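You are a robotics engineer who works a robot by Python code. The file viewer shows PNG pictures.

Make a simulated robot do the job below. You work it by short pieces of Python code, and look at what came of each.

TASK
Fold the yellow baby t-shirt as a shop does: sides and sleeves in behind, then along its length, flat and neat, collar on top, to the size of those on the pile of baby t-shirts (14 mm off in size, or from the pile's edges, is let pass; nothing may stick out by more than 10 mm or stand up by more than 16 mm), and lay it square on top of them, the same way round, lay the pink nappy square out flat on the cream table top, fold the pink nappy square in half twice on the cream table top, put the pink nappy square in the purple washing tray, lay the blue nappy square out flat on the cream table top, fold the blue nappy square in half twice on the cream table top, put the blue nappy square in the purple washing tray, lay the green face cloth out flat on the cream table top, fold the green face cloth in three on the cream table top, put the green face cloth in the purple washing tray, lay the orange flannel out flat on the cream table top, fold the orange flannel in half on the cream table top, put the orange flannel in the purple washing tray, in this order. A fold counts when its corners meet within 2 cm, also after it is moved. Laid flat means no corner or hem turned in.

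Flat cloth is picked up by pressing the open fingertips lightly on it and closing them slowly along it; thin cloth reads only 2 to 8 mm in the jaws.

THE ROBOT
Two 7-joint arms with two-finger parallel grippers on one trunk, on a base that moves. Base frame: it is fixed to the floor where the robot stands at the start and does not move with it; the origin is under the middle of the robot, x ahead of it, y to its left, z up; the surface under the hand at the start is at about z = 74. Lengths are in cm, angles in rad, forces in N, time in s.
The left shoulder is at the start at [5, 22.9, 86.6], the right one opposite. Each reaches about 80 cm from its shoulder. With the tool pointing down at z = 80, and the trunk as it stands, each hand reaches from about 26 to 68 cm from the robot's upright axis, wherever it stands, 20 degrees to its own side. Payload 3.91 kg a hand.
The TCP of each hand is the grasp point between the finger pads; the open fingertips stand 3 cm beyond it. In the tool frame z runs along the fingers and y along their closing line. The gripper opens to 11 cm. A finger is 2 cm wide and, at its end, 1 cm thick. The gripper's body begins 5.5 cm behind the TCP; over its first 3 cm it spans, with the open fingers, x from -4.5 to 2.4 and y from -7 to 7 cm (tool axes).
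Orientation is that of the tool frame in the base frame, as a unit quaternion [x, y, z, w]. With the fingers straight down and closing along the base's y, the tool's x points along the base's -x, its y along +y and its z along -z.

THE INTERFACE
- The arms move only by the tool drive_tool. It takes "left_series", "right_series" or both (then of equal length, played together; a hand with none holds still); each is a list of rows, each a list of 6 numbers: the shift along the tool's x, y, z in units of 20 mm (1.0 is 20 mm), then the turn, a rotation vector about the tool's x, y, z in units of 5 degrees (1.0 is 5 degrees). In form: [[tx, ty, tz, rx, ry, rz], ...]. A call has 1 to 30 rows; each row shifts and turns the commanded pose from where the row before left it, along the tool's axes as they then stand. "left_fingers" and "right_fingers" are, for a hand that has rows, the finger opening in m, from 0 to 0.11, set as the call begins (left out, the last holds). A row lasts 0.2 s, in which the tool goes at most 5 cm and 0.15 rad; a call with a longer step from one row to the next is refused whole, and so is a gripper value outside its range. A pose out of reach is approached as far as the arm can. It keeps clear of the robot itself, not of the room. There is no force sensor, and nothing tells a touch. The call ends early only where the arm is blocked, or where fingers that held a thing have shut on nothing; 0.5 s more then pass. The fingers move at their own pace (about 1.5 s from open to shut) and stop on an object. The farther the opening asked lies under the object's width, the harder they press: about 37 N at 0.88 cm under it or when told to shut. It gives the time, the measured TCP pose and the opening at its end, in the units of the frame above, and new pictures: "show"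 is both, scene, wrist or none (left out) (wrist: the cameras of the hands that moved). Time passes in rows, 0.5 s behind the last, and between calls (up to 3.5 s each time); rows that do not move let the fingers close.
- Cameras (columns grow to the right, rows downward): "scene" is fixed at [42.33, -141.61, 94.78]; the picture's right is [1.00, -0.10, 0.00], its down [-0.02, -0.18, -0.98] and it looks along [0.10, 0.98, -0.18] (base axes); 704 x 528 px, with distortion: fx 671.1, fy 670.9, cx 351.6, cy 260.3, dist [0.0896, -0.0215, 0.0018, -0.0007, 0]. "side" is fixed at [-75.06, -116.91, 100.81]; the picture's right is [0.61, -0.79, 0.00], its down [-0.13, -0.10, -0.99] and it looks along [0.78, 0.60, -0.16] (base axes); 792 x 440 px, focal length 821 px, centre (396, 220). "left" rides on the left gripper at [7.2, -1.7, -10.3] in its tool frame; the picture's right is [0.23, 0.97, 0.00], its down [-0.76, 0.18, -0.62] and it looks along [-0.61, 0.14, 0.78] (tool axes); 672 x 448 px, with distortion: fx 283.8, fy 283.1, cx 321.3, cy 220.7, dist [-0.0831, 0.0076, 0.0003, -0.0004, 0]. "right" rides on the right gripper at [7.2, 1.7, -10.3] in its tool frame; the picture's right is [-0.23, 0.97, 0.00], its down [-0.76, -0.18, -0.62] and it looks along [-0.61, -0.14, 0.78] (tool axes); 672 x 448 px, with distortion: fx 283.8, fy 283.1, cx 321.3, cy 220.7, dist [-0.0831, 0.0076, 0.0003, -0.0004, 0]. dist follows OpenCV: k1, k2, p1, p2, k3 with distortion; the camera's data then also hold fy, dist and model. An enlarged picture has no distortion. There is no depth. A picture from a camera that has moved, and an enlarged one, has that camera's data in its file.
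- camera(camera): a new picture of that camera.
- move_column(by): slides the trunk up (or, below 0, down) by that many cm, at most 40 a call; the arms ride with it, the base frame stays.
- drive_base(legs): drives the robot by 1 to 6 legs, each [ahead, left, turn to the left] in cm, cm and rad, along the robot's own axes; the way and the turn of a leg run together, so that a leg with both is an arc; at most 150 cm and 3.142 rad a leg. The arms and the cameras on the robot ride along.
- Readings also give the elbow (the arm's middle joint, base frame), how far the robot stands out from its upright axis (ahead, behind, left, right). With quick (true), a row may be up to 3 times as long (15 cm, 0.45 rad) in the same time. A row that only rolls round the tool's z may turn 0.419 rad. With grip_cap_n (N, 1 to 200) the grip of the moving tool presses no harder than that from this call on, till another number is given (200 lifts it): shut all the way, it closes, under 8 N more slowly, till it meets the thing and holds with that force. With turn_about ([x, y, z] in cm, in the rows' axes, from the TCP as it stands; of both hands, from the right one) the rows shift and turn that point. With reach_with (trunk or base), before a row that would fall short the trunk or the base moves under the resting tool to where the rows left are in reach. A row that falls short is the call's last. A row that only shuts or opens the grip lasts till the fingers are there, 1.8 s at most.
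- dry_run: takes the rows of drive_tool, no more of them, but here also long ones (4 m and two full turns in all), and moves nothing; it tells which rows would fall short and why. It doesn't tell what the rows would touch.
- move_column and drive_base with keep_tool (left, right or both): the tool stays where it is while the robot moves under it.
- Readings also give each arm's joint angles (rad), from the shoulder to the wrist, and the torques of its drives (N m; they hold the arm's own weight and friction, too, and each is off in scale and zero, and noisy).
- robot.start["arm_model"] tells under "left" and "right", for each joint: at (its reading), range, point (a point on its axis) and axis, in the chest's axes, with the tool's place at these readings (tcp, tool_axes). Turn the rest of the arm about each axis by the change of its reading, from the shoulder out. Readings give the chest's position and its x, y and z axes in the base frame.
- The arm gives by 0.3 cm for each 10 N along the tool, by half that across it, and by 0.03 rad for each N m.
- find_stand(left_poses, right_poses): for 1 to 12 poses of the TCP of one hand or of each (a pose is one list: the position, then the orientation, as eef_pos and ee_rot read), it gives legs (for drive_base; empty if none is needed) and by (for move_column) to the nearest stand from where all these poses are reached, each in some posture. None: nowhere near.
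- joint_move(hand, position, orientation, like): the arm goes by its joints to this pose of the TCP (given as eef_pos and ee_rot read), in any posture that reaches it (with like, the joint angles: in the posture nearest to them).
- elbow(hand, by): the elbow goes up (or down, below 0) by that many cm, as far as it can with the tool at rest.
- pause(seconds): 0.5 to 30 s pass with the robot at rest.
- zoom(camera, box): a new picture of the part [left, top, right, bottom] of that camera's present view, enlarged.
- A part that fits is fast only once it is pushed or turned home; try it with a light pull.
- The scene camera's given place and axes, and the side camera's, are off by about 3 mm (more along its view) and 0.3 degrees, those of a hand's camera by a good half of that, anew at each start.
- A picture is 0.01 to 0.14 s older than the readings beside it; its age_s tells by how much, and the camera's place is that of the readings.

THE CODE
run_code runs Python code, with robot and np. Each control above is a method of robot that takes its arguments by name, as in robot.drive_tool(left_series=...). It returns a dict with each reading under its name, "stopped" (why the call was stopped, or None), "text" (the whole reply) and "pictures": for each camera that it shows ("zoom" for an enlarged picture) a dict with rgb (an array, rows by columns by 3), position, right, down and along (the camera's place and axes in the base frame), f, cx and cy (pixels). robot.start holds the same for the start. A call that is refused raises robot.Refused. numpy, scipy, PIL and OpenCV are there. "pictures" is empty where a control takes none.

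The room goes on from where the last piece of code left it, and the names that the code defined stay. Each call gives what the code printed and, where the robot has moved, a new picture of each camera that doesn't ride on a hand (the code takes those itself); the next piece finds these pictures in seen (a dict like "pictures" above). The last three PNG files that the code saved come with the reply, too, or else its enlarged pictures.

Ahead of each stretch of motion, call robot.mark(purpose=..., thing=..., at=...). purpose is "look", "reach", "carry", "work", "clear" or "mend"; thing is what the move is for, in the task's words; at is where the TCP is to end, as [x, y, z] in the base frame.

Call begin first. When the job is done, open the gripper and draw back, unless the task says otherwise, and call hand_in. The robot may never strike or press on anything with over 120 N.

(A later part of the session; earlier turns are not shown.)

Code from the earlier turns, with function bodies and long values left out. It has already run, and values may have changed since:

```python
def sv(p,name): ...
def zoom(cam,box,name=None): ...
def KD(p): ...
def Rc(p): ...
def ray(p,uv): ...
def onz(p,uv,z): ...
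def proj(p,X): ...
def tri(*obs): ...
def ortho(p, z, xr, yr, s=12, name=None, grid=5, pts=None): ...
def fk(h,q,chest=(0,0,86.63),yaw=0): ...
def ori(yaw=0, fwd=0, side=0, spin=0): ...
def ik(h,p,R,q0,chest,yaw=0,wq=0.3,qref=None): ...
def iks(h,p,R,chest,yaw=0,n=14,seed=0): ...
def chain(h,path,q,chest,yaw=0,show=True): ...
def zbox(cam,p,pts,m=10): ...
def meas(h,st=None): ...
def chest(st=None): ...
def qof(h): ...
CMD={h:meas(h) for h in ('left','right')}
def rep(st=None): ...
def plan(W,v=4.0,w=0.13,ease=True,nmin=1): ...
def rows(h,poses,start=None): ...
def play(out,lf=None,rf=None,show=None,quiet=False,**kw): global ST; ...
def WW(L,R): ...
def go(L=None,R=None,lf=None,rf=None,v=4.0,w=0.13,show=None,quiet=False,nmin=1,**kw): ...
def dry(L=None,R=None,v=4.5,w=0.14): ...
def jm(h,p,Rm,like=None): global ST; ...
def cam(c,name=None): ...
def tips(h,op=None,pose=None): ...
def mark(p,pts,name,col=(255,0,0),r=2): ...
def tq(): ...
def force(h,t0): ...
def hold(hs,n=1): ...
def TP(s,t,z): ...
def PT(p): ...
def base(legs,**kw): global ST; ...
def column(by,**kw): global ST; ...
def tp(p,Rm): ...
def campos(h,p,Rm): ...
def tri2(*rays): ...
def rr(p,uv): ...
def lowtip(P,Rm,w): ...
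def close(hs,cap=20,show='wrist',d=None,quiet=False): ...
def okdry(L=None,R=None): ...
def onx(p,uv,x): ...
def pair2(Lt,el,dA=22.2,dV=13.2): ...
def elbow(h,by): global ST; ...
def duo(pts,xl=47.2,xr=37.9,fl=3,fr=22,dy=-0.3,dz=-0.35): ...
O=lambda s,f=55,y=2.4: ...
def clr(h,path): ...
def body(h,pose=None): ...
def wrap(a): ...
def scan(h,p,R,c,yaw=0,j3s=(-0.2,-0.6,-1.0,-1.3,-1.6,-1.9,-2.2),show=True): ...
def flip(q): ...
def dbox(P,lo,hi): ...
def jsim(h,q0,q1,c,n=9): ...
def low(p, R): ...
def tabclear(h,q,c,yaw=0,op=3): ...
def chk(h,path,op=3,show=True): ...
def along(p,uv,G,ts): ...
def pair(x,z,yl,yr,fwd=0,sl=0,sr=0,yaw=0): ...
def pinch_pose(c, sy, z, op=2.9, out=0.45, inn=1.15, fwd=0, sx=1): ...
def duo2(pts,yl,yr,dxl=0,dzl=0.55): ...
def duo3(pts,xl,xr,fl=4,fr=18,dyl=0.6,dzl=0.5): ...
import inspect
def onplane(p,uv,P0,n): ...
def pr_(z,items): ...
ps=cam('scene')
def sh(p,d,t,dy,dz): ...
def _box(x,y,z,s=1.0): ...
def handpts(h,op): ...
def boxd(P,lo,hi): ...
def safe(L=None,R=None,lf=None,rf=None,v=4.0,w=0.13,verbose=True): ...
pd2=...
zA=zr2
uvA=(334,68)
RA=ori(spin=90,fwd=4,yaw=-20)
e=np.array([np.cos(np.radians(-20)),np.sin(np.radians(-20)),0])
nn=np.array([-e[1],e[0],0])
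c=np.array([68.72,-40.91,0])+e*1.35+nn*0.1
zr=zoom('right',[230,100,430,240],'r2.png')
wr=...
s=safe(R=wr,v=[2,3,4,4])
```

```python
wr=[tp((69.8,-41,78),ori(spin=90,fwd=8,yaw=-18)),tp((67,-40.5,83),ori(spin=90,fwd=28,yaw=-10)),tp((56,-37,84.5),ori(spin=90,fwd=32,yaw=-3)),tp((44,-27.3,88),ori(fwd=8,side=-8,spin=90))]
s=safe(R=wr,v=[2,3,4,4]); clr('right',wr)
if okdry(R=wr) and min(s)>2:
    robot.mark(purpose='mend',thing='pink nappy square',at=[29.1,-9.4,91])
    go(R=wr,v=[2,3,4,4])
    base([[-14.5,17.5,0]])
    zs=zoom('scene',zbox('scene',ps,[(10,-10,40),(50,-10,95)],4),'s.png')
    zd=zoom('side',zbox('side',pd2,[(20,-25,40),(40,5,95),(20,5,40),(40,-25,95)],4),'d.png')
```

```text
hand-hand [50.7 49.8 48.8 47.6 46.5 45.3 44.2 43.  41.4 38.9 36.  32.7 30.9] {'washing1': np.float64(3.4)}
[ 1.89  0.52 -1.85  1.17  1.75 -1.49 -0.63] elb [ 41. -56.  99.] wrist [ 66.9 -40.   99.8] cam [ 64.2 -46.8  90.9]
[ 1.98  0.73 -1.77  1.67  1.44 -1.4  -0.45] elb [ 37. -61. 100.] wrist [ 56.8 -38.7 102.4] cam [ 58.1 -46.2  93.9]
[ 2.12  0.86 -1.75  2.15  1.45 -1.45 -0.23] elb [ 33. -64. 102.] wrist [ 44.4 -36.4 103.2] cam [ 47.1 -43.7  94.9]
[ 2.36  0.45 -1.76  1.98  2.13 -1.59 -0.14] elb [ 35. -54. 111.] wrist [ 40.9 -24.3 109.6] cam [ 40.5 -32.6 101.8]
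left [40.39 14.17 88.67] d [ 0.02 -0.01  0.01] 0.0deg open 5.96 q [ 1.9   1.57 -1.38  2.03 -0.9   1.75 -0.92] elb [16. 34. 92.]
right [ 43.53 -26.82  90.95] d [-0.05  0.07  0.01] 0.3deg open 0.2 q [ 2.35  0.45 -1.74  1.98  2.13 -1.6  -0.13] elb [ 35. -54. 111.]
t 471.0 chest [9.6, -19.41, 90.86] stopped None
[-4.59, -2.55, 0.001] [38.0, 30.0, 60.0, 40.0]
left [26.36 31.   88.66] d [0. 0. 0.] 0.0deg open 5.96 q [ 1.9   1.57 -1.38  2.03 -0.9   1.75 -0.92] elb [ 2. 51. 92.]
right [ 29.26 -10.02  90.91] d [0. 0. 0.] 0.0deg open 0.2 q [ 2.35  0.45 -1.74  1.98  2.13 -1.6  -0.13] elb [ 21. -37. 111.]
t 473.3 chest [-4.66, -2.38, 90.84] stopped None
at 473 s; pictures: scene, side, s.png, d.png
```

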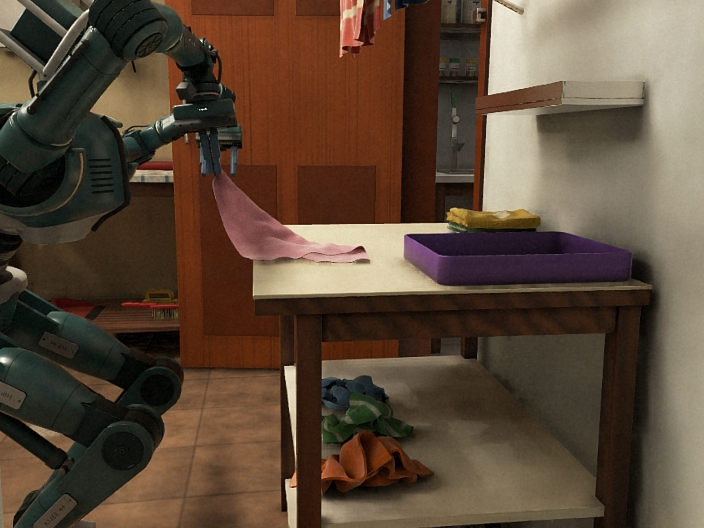

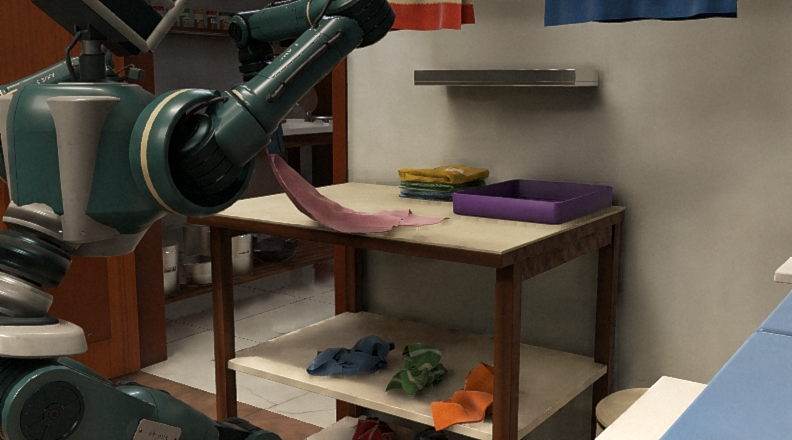

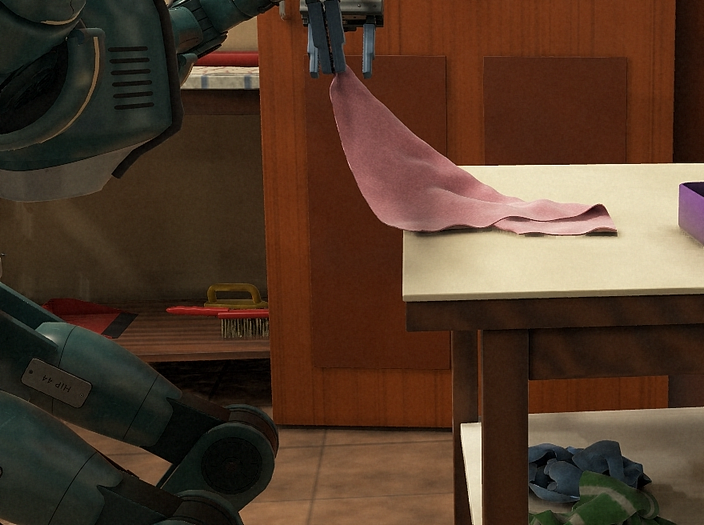

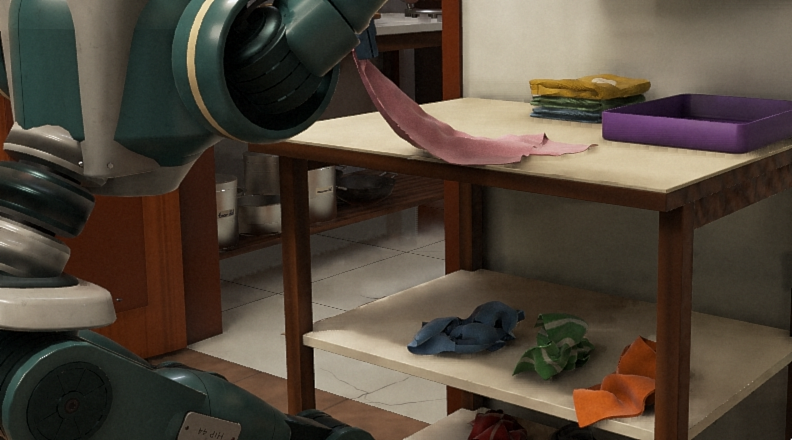

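```python
pr=cam('right','r.png'); pl=cam('left','l.png')
ortho(pr,74.2,(32,66),(-44,0),s=16,name='o1.png',grid=5)
```

```text
at 473 s; pictures: r.png, l.png, o1.png
```

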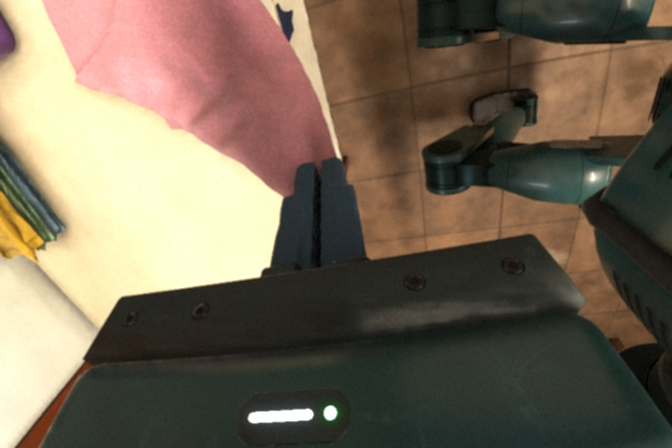

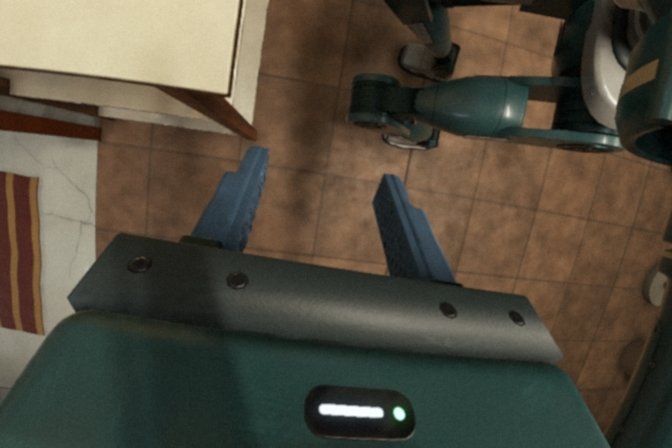

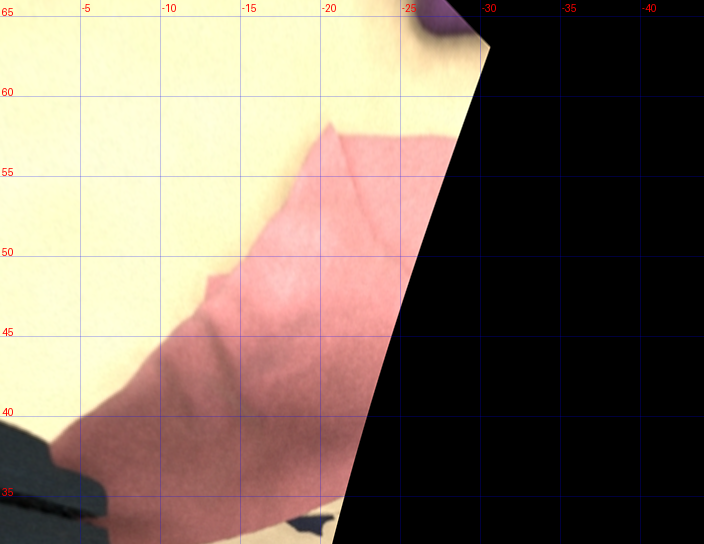

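```python
zr=zoom('right',[30,0,270,160],'r.png')
zs=zoom('scene',zbox('scene',ps,[(34,-25,72),(60,-25,82)],4),'s.png')
zd=zoom('side',zbox('side',pd2,[(36,-8,72),(60,-35,80),(60,-15,80),(36,-30,72)],4),'d.png')
```

```text
at 473 s; pictures: r.png, s.png, d.png
```

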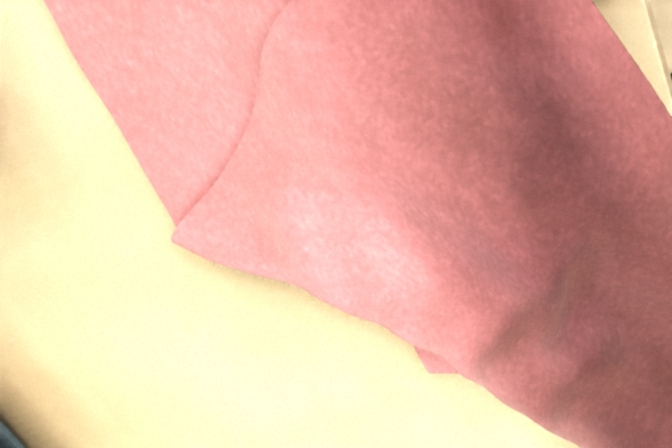

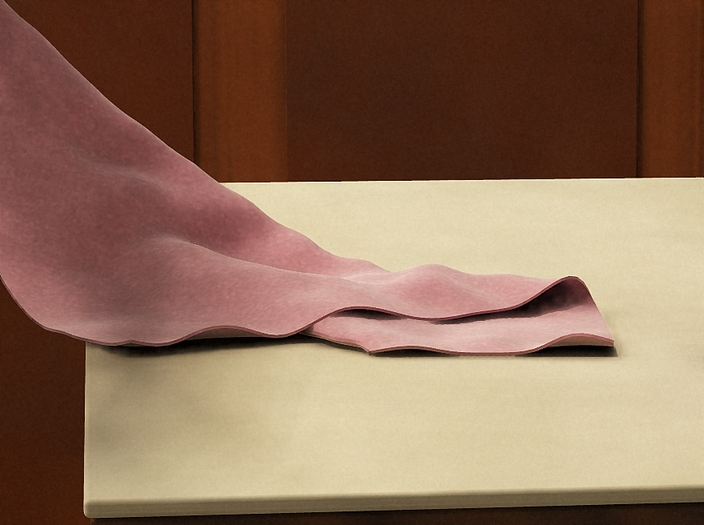

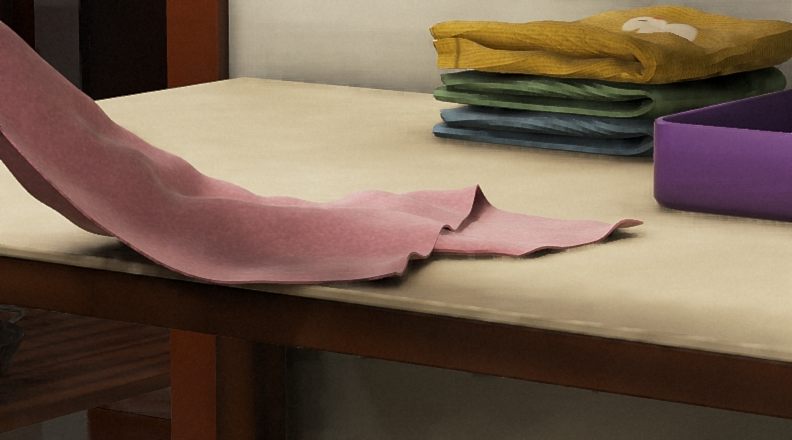

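```python
base([[-14,0,0]])
ST=robot.pause(seconds=0.8)
zs=zoom('scene',zbox('scene',ps,[(0,-10,40),(45,-10,95)],4),'s.png')
zd=zoom('side',zbox('side',pd2,[(5,-25,40),(30,5,95),(5,5,40),(30,-25,95)],4),'d.png')
```

```text
[-18.37, -2.41, -0.003] [38.0, 30.0, 60.0, 40.0]
left [12.43 30.96 88.65] d [0. 0. 0.] 0.0deg open 5.96 q [ 1.9   1.57 -1.38  2.03 -0.9   1.75 -0.92] elb [-12.  52.  92.]
right [ 15.23 -10.09  90.9 ] d [0. 0. 0.] 0.0deg open 0.2 q [ 2.35  0.45 -1.74  1.98  2.13 -1.6  -0.13] elb [  7. -37. 111.]
t 474.8 chest [-18.67, -2.37, 90.86] stopped None
at 477 s; pictures: scene, side, s.png, d.png
```

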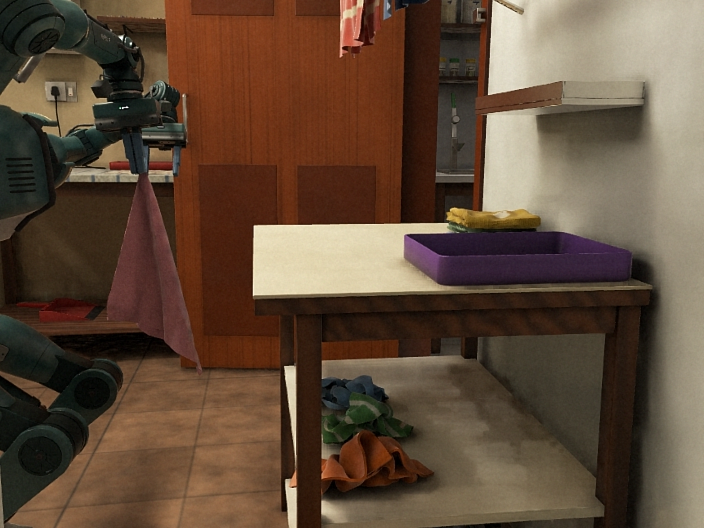

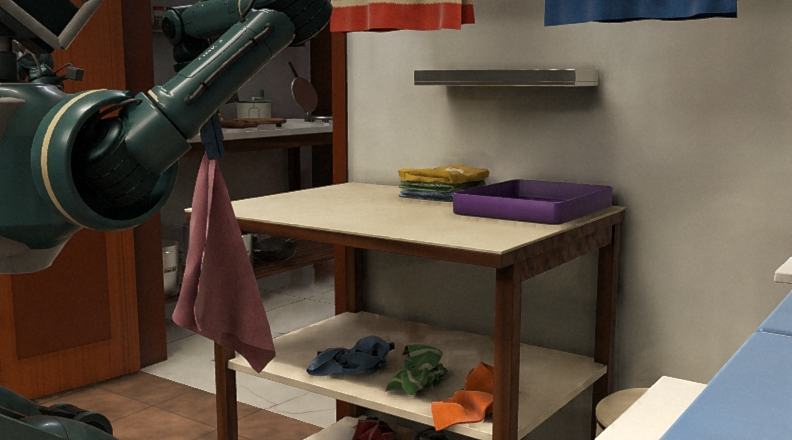

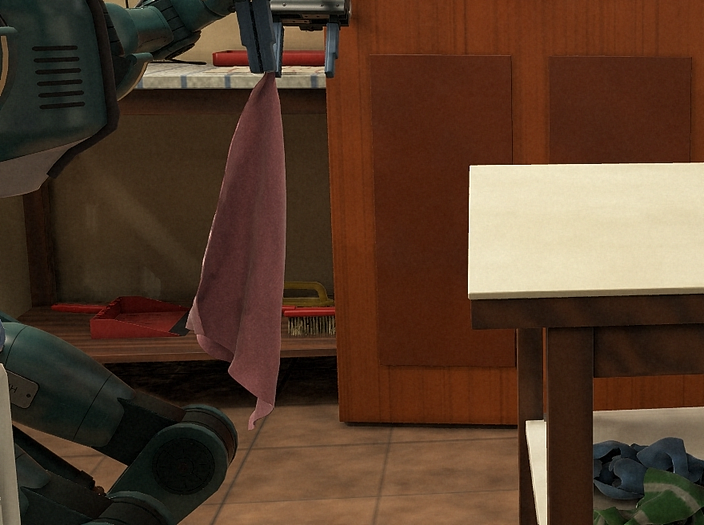

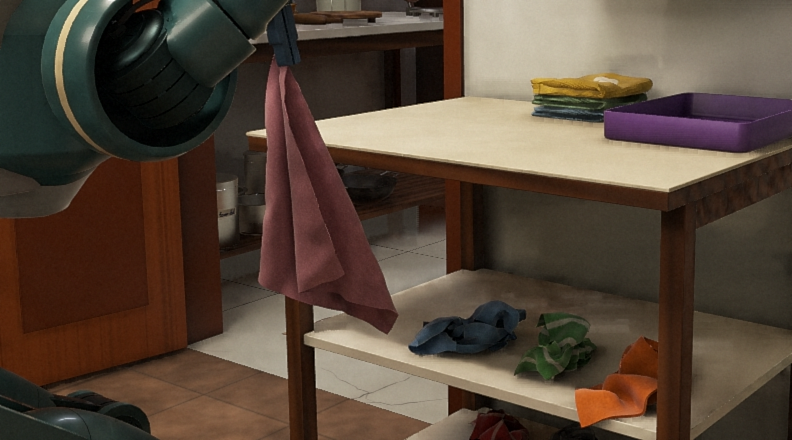

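```python
wl=[tp((14,22,76),ori(spin=90,side=-50,yaw=3)),tp((15,9,63),ori(spin=90,side=-75,yaw=8))]
clr('left',wl); s=safe(L=wl); print(chk('left',wl,op=4,show=False))
if okdry(L=wl) and min(s)>2:
    robot.mark(purpose='reach',thing='pink nappy square',at=[15,-3,61])
    go(L=wl,lf=4.5)
    ST=robot.pause(seconds=2)
pl=cam('left','l.png'); L1=pl
zs=zoom('scene',zbox('scene',ps,[(0,-10,44),(32,-10,90)],4),'s.png')
zd=zoom('side',zbox('side',pd2,[(5,-25,44),(25,5,90),(5,5,44),(25,-25,90)],4),'d.png')
```

```text
[ 1.58  1.65 -1.61  2.15 -0.79  1.14 -1.21] elb [-14.  52.  91.] wrist [13.1 38.8 90.1] cam [15.4 27.6 90.1]
[ 0.73  1.27 -1.42  2.04 -0.3   0.54 -2.02] elb [-6. 50. 83.] wrist [12.  30.  68.7] cam [15.2 20.1 73.4]
hand-hand [30.9 30.9 30.7 30.4 30.  29.8 29.9 29.7 29.7] {}
Traceback (most recent call last):
  File "code225", line 2, in <module>
    clr('left',wl); s=safe(L=wl); print(chk('left',wl,op=4,show=False))
                                        ~~~^^^^^^^^^^^^^^^^^^^^^^^^^^^
  File "code139", line 16, in chk
    d=tabclear(h,qq,c,y,op)[0]; m=min(m,*d[:4])
      ~~~~~~~~^^^^^^^^^^^^^
  File "code139", line 4, in tabclear
    p,R,pts,_=fk(h,q,c,yaw); H=handpts(h,p,R,op)
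                               ~~~~~~~^^^^^^^^^^
TypeError: handpts() takes 2 positional arguments but 4 were given
at 477 s; pictures: none, as the robot has not moved
```

```python
import linecache,re
hp2=handpts
src=inspect.getsource(safe).replace('handpts(','hp2('); exec(src,globals())
found=[k for k in linecache.cache if k.startswith('code') and any('def handpts(h,p' in l for l in linecache.getlines(k))]
print(found)
for k in found[-1:]:
    L_=linecache.getlines(k); i=[j for j,l in enumerate(L_) if l.startswith('def handpts(h,p')][0]; j=i+1
    while j<len(L_) and L_[j].startswith((' ','\t')): j+=1
    print(''.join(L_[i:j])); exec(''.join(L_[i:j]),globals())
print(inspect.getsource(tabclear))
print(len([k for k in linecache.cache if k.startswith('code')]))
```

```text
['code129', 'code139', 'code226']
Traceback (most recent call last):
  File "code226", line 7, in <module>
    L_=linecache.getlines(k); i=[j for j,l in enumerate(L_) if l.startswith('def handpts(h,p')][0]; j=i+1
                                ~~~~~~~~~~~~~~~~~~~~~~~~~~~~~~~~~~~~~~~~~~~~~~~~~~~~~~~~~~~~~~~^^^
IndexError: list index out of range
at 477 s; pictures: none, as the robot has not moved
```

```python
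L_=linecache.getlines('code139'); i=[j for j,l in enumerate(L_) if l.startswith('def handpts(h,p')][0]; j=i+1
while j<len(L_) and L_[j].startswith((' ','\t')): j+=1
print(''.join(L_[i:j])); exec(''.join(L_[i:j]),globals())
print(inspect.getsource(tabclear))
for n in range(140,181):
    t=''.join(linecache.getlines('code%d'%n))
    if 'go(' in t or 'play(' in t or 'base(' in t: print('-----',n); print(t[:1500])
```

```text
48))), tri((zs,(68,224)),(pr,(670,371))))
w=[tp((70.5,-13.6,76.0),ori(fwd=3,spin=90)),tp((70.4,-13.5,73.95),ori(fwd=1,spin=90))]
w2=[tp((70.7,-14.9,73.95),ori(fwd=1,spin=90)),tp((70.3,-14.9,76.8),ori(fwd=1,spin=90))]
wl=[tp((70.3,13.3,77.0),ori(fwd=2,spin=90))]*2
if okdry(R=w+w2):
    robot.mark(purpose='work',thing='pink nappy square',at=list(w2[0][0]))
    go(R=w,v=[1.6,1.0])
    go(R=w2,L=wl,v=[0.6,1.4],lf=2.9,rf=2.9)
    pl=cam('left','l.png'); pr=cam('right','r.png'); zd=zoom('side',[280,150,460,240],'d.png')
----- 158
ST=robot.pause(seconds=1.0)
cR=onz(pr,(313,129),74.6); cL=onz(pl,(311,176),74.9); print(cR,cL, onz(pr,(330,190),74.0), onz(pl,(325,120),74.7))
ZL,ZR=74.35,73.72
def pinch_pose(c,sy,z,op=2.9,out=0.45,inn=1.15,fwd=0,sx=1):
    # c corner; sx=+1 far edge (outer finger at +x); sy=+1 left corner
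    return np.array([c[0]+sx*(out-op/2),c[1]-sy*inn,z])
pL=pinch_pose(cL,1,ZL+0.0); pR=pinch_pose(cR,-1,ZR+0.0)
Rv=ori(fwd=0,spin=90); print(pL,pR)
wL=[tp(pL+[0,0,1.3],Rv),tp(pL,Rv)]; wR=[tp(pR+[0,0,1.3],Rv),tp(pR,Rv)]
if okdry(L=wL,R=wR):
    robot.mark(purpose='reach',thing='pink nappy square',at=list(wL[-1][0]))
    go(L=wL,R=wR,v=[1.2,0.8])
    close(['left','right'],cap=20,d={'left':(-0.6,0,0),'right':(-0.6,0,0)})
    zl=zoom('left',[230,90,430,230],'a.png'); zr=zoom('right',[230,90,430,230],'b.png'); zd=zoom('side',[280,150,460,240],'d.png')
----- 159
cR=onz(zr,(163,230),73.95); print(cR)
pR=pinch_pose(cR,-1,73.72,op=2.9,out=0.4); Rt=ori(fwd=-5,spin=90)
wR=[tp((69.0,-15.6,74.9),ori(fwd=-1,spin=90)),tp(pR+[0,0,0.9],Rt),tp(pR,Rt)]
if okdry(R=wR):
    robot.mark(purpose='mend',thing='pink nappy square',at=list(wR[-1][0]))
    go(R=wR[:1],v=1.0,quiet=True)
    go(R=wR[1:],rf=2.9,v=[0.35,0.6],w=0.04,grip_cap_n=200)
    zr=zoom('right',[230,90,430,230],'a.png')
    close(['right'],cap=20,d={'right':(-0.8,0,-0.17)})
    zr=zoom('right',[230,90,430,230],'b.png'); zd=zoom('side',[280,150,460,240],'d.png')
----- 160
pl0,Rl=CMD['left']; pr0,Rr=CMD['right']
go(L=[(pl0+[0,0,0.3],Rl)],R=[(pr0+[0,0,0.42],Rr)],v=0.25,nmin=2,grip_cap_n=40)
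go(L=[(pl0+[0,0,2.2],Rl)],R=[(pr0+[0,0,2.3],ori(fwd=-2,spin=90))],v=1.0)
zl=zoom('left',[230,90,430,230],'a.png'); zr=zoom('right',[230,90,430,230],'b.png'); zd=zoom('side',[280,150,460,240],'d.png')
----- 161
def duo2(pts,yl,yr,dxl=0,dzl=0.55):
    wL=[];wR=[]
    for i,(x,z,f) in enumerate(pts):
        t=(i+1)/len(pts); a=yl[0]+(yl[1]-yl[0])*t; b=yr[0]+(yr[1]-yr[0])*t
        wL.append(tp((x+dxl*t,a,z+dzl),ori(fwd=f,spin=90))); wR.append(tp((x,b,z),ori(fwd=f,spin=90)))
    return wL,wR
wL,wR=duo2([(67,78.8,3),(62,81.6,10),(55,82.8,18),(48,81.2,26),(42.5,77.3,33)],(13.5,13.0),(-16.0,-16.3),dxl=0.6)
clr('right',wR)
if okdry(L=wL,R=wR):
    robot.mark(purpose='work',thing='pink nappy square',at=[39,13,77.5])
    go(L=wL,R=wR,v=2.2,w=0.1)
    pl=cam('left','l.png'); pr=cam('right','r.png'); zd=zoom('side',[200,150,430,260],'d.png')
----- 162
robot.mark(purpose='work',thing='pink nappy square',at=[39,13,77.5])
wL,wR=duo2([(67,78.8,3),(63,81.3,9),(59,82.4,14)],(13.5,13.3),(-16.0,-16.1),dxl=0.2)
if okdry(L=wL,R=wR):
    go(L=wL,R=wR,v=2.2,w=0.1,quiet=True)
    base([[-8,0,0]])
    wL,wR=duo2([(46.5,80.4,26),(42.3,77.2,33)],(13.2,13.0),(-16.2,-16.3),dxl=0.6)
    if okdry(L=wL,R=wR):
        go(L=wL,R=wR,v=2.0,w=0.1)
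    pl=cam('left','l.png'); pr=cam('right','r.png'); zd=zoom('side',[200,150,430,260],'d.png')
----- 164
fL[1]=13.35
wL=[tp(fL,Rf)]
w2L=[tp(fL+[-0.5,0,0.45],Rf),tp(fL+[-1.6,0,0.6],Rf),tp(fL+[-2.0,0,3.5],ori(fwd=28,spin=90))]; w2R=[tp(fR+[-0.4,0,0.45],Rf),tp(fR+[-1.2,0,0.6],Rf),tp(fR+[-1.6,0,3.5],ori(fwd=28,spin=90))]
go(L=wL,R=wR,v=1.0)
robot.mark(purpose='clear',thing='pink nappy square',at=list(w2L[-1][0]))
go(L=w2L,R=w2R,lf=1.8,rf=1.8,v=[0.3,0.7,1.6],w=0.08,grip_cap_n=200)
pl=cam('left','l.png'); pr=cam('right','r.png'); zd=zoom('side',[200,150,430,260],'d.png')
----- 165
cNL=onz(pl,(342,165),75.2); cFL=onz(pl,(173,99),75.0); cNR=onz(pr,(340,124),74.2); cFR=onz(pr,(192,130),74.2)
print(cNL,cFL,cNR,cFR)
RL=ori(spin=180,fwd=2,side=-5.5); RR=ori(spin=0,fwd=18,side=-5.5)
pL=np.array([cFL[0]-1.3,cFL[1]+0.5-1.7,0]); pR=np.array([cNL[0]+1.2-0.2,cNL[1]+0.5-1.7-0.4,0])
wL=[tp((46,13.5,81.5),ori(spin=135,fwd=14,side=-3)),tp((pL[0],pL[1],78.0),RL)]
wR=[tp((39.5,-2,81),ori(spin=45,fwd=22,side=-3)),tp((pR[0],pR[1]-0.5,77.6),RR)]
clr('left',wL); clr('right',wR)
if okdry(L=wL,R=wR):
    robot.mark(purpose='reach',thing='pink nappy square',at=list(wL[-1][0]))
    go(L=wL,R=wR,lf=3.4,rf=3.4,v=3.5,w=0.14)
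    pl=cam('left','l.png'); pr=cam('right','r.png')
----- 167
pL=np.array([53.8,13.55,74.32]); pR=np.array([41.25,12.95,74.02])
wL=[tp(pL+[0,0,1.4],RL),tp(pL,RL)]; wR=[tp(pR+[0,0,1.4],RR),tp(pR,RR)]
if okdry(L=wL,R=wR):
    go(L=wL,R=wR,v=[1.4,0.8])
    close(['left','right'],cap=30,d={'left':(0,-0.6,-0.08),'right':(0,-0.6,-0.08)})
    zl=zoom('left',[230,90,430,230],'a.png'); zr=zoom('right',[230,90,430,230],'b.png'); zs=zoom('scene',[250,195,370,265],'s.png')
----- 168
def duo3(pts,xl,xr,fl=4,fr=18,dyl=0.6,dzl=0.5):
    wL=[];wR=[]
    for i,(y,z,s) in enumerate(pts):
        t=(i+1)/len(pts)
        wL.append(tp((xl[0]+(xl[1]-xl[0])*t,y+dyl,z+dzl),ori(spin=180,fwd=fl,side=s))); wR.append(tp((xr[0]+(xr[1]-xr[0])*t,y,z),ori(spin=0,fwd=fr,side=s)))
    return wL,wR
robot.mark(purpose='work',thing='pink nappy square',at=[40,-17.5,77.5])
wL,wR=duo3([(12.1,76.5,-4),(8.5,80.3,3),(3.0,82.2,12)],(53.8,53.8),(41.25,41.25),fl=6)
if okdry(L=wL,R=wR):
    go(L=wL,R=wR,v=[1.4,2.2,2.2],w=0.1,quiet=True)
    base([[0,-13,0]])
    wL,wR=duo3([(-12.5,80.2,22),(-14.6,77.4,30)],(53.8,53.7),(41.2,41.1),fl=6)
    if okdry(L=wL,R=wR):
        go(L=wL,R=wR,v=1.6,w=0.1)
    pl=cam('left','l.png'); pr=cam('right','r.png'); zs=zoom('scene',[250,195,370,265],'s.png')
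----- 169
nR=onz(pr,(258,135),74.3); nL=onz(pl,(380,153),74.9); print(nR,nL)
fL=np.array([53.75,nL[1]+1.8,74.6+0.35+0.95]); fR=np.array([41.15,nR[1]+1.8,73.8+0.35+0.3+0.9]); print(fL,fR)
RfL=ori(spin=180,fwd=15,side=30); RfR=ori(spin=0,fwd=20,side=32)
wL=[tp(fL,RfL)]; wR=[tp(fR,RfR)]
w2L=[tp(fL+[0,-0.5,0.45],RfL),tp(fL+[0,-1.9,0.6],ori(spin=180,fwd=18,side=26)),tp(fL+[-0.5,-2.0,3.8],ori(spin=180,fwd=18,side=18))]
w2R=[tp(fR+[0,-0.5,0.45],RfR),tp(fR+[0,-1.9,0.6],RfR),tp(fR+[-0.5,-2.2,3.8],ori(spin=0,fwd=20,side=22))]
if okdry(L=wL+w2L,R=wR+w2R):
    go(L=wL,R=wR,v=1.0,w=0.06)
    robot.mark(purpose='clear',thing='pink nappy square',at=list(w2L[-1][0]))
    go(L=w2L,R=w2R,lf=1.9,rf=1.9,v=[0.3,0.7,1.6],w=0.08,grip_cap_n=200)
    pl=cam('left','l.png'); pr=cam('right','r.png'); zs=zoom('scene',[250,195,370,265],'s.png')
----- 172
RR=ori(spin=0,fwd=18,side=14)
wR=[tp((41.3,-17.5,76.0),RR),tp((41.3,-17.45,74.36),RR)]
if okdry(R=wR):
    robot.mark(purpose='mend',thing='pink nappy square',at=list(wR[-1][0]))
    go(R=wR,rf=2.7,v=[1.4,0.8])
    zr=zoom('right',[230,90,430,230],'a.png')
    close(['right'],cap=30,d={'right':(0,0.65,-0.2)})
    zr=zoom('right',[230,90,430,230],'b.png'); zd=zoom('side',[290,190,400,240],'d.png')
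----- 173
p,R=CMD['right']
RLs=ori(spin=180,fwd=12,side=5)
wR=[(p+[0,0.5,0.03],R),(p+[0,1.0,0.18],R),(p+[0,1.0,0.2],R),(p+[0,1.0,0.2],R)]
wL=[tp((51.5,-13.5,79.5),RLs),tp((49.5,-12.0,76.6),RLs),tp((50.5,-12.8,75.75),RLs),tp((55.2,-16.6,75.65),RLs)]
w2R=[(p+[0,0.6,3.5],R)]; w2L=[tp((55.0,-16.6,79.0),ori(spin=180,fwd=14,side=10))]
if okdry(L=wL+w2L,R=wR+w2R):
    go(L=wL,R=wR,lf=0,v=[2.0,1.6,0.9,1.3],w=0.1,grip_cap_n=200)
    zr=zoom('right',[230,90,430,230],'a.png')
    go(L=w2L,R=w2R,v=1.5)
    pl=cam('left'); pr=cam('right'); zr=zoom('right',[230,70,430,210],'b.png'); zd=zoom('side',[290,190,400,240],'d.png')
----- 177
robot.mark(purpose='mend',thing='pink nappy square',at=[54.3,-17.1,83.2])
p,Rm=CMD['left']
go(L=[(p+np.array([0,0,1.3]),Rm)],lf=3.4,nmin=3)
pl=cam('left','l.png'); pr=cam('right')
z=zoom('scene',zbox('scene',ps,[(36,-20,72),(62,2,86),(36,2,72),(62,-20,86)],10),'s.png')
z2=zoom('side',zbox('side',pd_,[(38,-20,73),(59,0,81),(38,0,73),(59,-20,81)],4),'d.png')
at 477 s; pictures: none, as the robot has not moved
```

```python
wl=[tp((14,22,76),ori(spin=90,side=-50,yaw=3)),tp((15,9,62.5),ori(spin=90,side=-72,yaw=8))]
s=safe(L=wl); c_=chk('left',wl,op=4,show=False); print(c_)
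if okdry(L=wl) and min(s)>2 and c_>2:
    robot.mark(purpose='reach',thing='pink nappy square',at=[15,-3,61])
    go(L=wl,lf=4.5)
    ST=robot.pause(seconds=2)
pl=cam('left','l.png'); L1=pl
zs=zoom('scene',zbox('scene',ps,[(0,-10,44),(32,-10,90)],4),'s.png')
zd=zoom('side',zbox('side',pd2,[(5,-25,44),(25,5,90),(5,5,44),(25,-25,90)],4),'d.png')
```

```text
hand-hand [30.9 30.9 30.7 30.3 29.8 29.5 29.6 30.  29.8] {}
16.0
left [14.54 11.84 63.45] d [-0.06  0.01  0.02] 0.3deg open 4.54 q [ 1.12  1.27 -1.85  2.07 -0.15  0.47 -2.13] elb [-4. 49. 86.]
right [ 15.2  -10.07  90.89] d [-0.03  0.02 -0.01] 0.1deg open 0.2 q [ 2.35  0.45 -1.74  1.98  2.13 -1.6  -0.13] elb [  7. -37. 111.]
t 482.9 chest [-18.72, -2.37, 90.85] stopped None
at 485 s; pictures: scene, side, l.png, s.png, d.png
```

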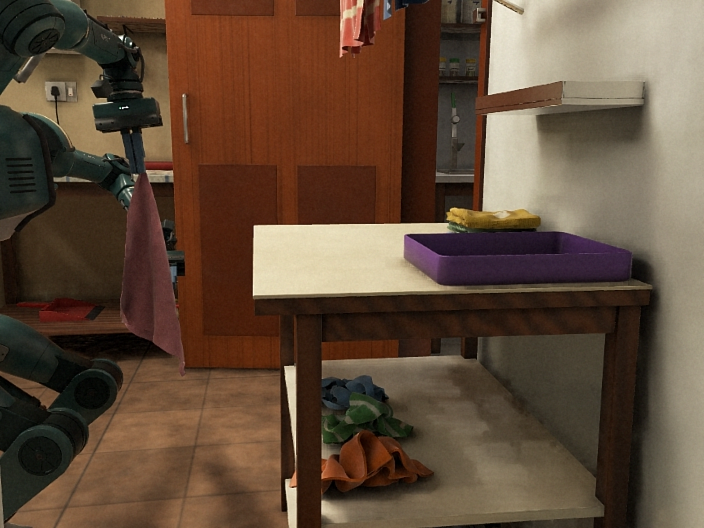

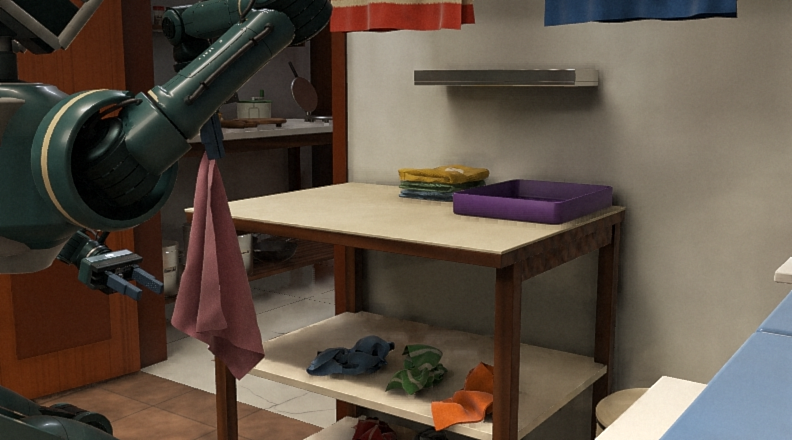

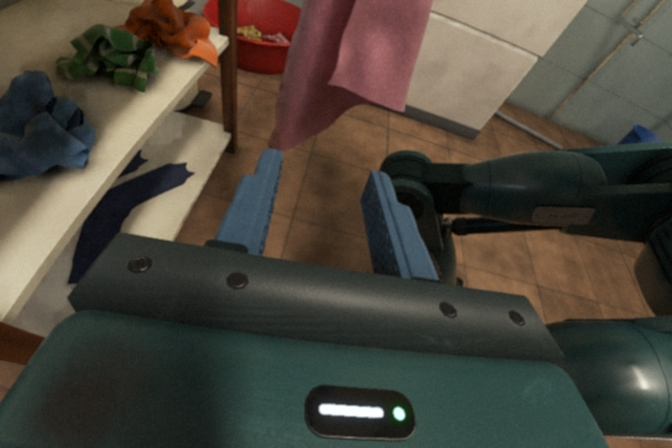

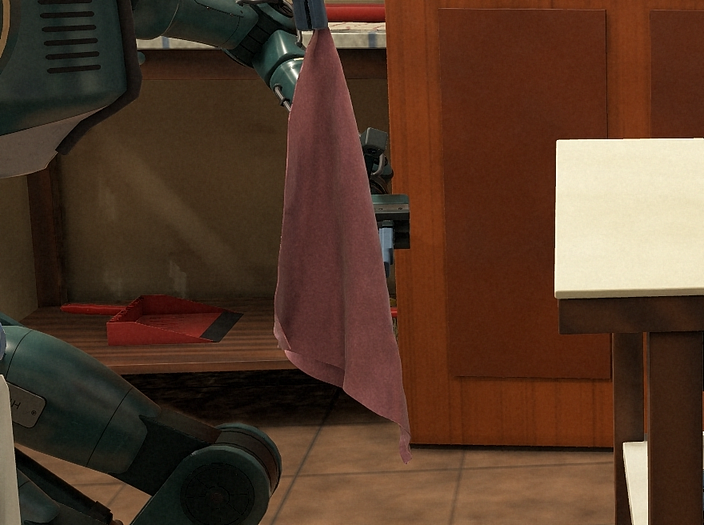

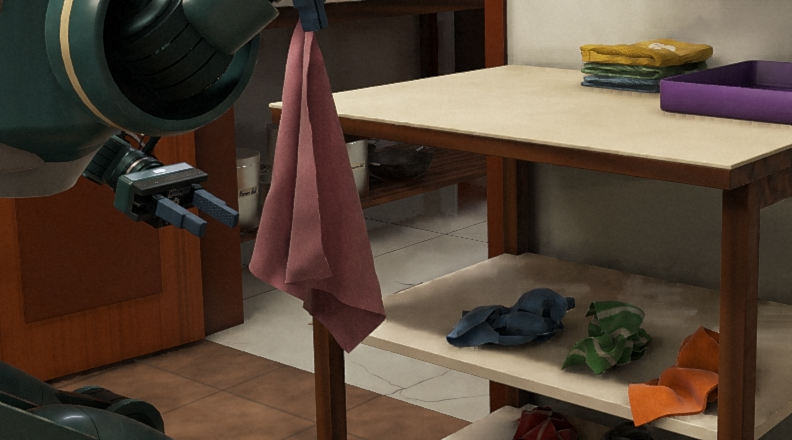

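```python
pl=cam('left'); L1=pl
zl=zoom('left',[240,0,480,160],'l.png')
zs=zoom('scene',zbox('scene',ps,[(4,-10,46),(28,-10,70)],4),'s.png')
zd=zoom('side',zbox('side',pd2,[(8,-20,46),(22,5,70),(8,5,46),(22,-20,70)],4),'d.png')
```

```text
at 485 s; pictures: l.png, s.png, d.png
```

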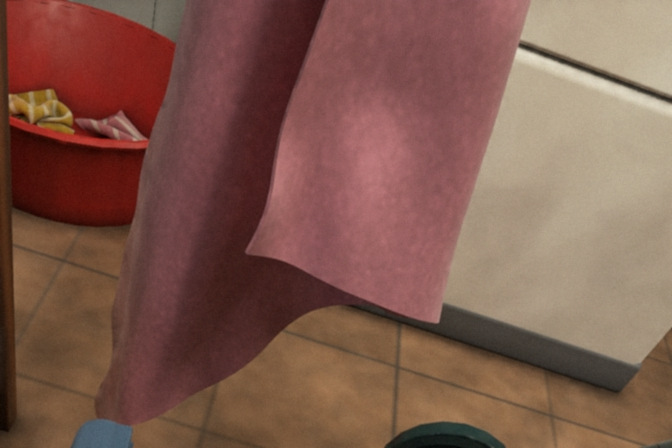

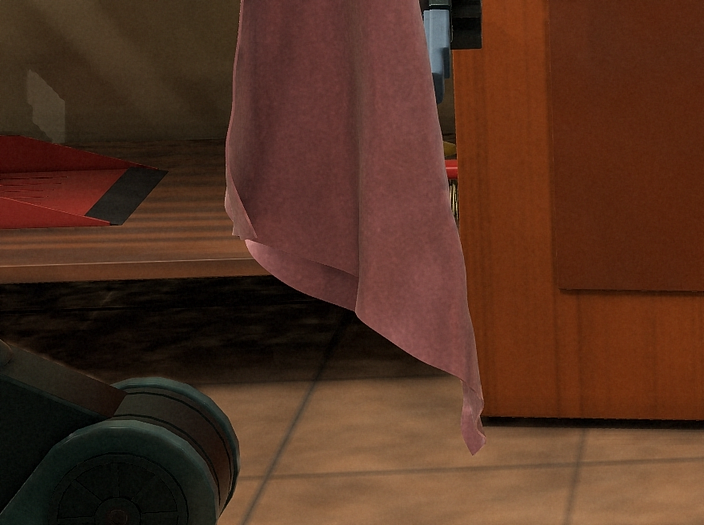

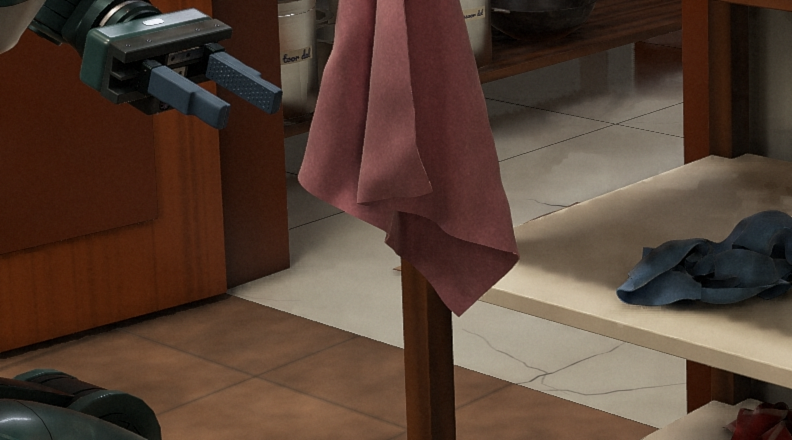

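```python
G=CMD['right'][0]+3*CMD['right'][1][:,2]; print('G',G)
def onsph(p,uv,G,r):
    d=ray(p,uv)[0]; o=np.array(p['position']); b=d@(o-G); c=(o-G)@(o-G)-r*r; D=b*b-c
    return [ (o+d*t).round(1) for t in (-b-np.sqrt(max(D,0)),-b+np.sqrt(max(D,0)))],D
for r in (28,29,30): print(r,onsph(zl,(247,252),G,r))
print('fold',tri((zl,(440,322)),(zd,(299,180))))
print('other',tri((zs,(256,238)),(zd,(431,193))))
print('low',tri((zs,(473,455)),(zd,(459,316))))
o=np.array(zl['position']); d=ray(zl,(247,252))[0]
for t in (20,22,24,26,28,30): print(t,(o+d*t).round(1), np.linalg.norm(o+d*t-G).round(1))
```

```text
G [ 15.64782616 -10.49996768  87.95766287]
28 ([array([15.9,  7.7, 66.7]), array([16.4, -1.7, 61.4])], np.float64(29.284020640409153))
29 ([array([15.7, 11.1, 68.6]), array([16.6, -5. , 59.5])], np.float64(86.28402064040915))
30 ([array([15.5, 13.5, 70. ]), array([16.8, -7.4, 58.1])], np.float64(145.28402064040915))
fold (array([ 9.63, -3.47, 60.34]), [0.15, 0.15])
other (array([ 12.61, -14.64,  60.72]), [0.06, 0.06])
low (array([20.99, -7.65, 47.41]), [0.2, 0.2])
20 [16.2  2.3 63.6] 27.5
22 [16.3  0.5 62.6] 27.6
24 [16.4 -1.2 61.7] 27.9
26 [16.5 -3.  60.7] 28.3
28 [16.6 -4.7 59.7] 28.9
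30 [16.7 -6.4 58.7] 29.6
at 485 s; pictures: none, as the robot has not moved
```

```python
G2=np.array([22.5,-9.0,88.0])
wr=[tp(G2,ori(yaw=70,fwd=8,side=-8,spin=90))]
wl=[tp((18.3,5.0,63.0),ori(spin=90,side=-72,yaw=-14))]
clr('right',wr); clr('left',wl); s=safe(L=wl,R=wr); c_=chk('left',wl,op=4.5,show=False); print(c_)
if okdry(L=wl,R=wr) and min(s)>2 and c_>2:
    go(L=wl,R=wr,v=1.0,w=0.085)
    ST=robot.pause(seconds=1.5)
pl=cam('left','l.png')
```

```text
[ 2.2   0.52 -1.69  1.84  1.99 -1.49 -1.5 ] elb [  9. -39. 107.] wrist [ 18.6 -10.8 109.6] cam [ 26.3 -14.1 101.8]
[ 1.17  0.95 -1.72  1.72 -0.39  0.89 -1.88] elb [ 4. 45. 83.] wrist [23.4 25.3 69.8] cam [22.5 14.7 74. ]
hand-hand [29.6 29.2 28.5 27.8 27.1 26.4 25.7 25.1 24.4 23.8 23.5] {}
7.2
left [18.94  7.73 63.97] d [-0.05 -0.04  0.04] 0.3deg open 4.54 q [ 1.27  0.94 -1.87  1.73 -0.29  0.86 -1.96] elb [ 5. 44. 84.]
right [21.86 -9.31 90.92] d [-0.11 -0.06 -0.02] 0.1deg open 0.2 q [ 2.11  0.53 -1.58  1.84  1.94 -1.57 -1.47] elb [ 10. -39. 105.]
t 488.5 chest [-18.71, -2.37, 90.82] stopped None
at 490 s; pictures: scene, side, l.png
```

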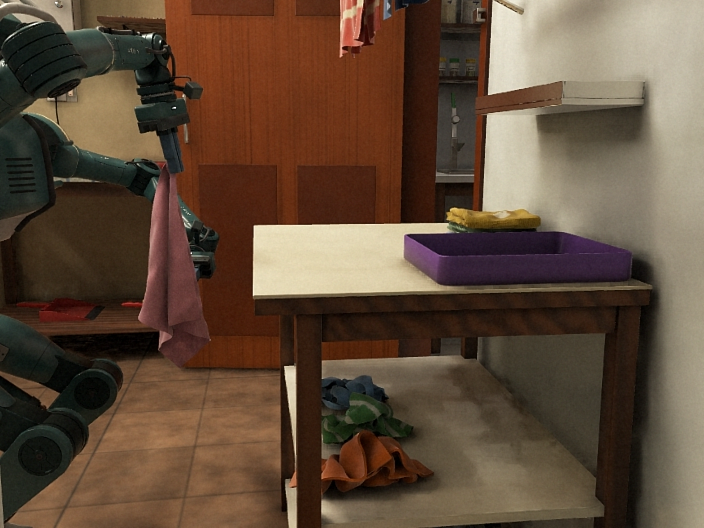

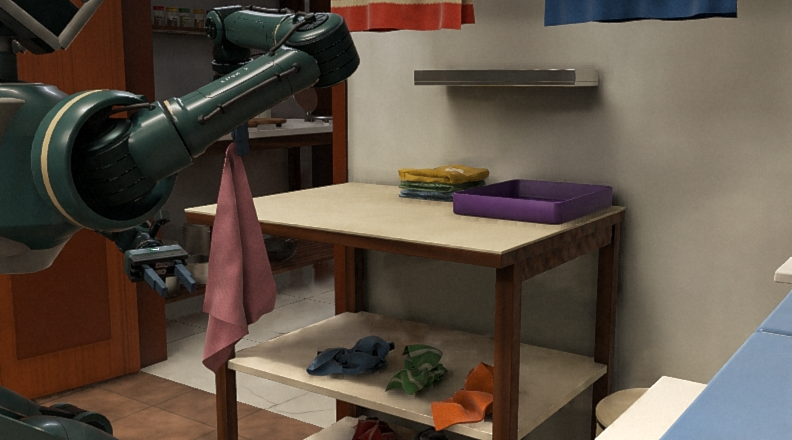

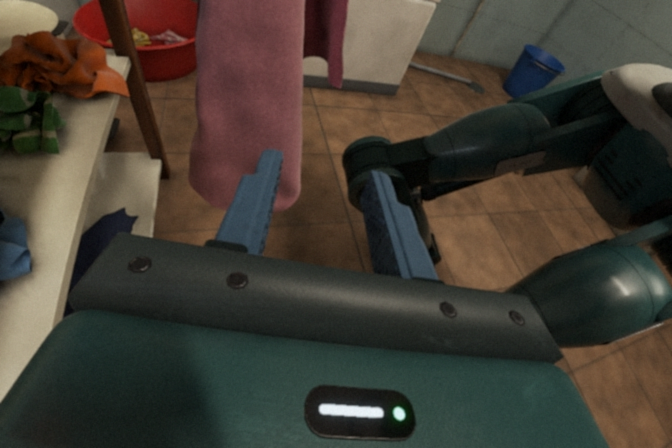

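```python
pl=cam('left'); zl=zoom('left',[220,0,460,200],'l.png')
zs=zoom('scene',zbox('scene',ps,[(8,-10,46),(34,-10,70)],4),'s.png')
zd=zoom('side',zbox('side',pd2,[(12,-20,46),(28,8,70),(12,8,46),(28,-20,70)],4),'d.png')
```

```text
at 490 s; pictures: l.png, s.png, d.png
```

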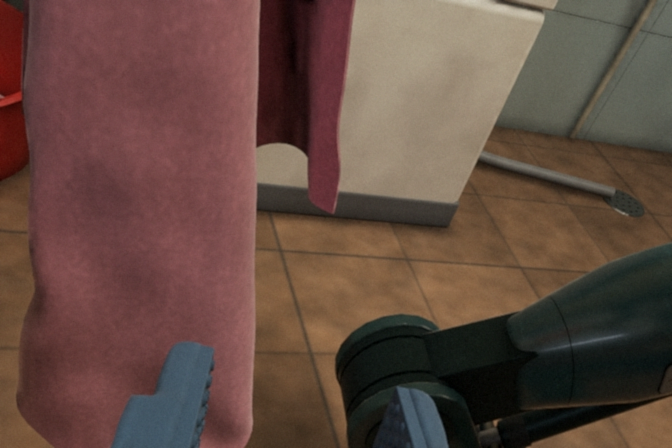

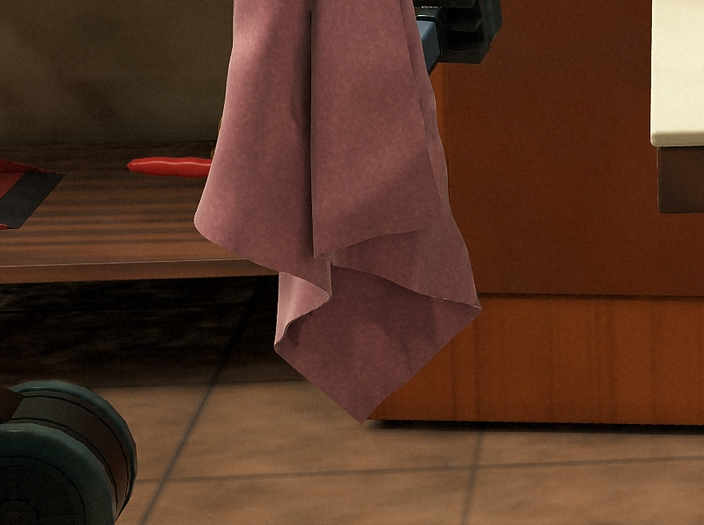

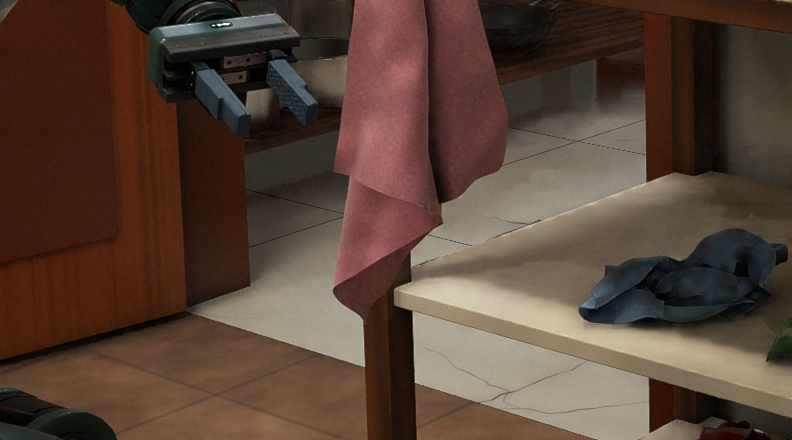

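```python
print('corner',tri((zl,(333,212)),(zd,(335,172))))
print('fold',tri((zs,(194,222)),(zd,(335,172))), tri((zl,(333,212)),(zs,(194,222))))
print('low',tri((zs,(362,424)),(zd,(362,320))))
print('bodyR',tri((zs,(480,308)),(zl,(18,400))))
print('bodyL',tri((zs,(275,348)),(zd,(333,290))))
G=CMD['right'][0]+3*CMD['right'][1][:,2]
o=np.array(zl['position'])
for uv in [(333,212),(345,60),(310,195),(255,100)]:
    d=ray(zl,uv)[0]; print(uv,[(o+d*t).round(1) for t in (20,24,28)])
```

```text
corner (array([14.63, -5.88, 61.57]), [0.15, 0.15])
fold (array([13.24, -8.01, 61.06]), [1.22, 1.22]) (array([13.31, -8.61, 59.88]), [0.14, 0.14])
low (array([19.84, -2.27, 47.54]), [0.35, 0.35])
bodyR (array([26.52, -2.81, 53.5 ]), [0.36, 0.36])
bodyL (array([15.83, -3.83, 51.86]), [0.07, 0.07])
(333, 212) [array([16.2, -1.5, 64.1]), array([14.9, -4.7, 62.2]), array([13.7, -8. , 60.2])]
(345, 60) [array([16.4, -3.2, 67.5]), array([15.2, -6.8, 66.2]), array([ 14. , -10.4,  64.9])]
(310, 195) [array([16.9, -1.9, 64.4]), array([15.8, -5.2, 62.4]), array([14.7, -8.5, 60.5])]
(255, 100) [array([18.7, -3.3, 66.1]), array([18. , -6.9, 64.6]), array([ 17.3, -10.5,  63. ])]
at 490 s; pictures: none, as the robot has not moved
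```

```python
Rq=ori(spin=90,side=-76,yaw=-4)
B=np.array([14.6,-5.9,62.7])
wl=[tp(B-3.0*Rq[:,2],Rq),tp(B+2.1*Rq[:,2]+[-0.2,0,0.3],Rq)]
clr('left',wl); s=safe(L=wl)
if okdry(L=wl) and min(s)>2:
    robot.mark(purpose='reach',thing='pink nappy square',at=list(wl[-1][0]))
    go(L=wl,lf=3.6,v=[2.0,1.3])
zl=zoom('left',[220,60,440,240],'l.png')
zd=zoom('side',zbox('side',pd2,[(10,-14,54),(22,6,70),(10,6,54),(22,-14,70)],4),'d.png')
```

```text
[ 1.04  0.9  -1.7   1.96 -0.37  0.45 -1.88] elb [ 4. 43. 80.] wrist [16.3 18.3 68.8] cam [17.3  8.  73.6]
[ 1.    0.75 -1.68  1.93 -0.48  0.34 -1.78] elb [ 6. 40. 78.] wrist [15.8 13.4 67.8] cam [16.7  3.1 72.7]
hand-hand [22.5 20.6 18.9 17.2 16.6] {}
left [14.44 -5.06 63.27] d [-0.02 -0.03  0.05] 0.3deg open 3.61 q [ 1.1   0.74 -1.8   1.93 -0.22  0.3  -1.99] elb [ 8. 40. 79.]
right [21.84 -9.31 90.92] d [-0.13 -0.06 -0.02] 0.1deg open 0.2 q [ 2.11  0.53 -1.58  1.85  1.94 -1.57 -1.47] elb [ 10. -39. 105.]
t 493.0 chest [-18.72, -2.37, 90.89] stopped None
at 493 s; pictures: scene, side, l.png, d.png
```

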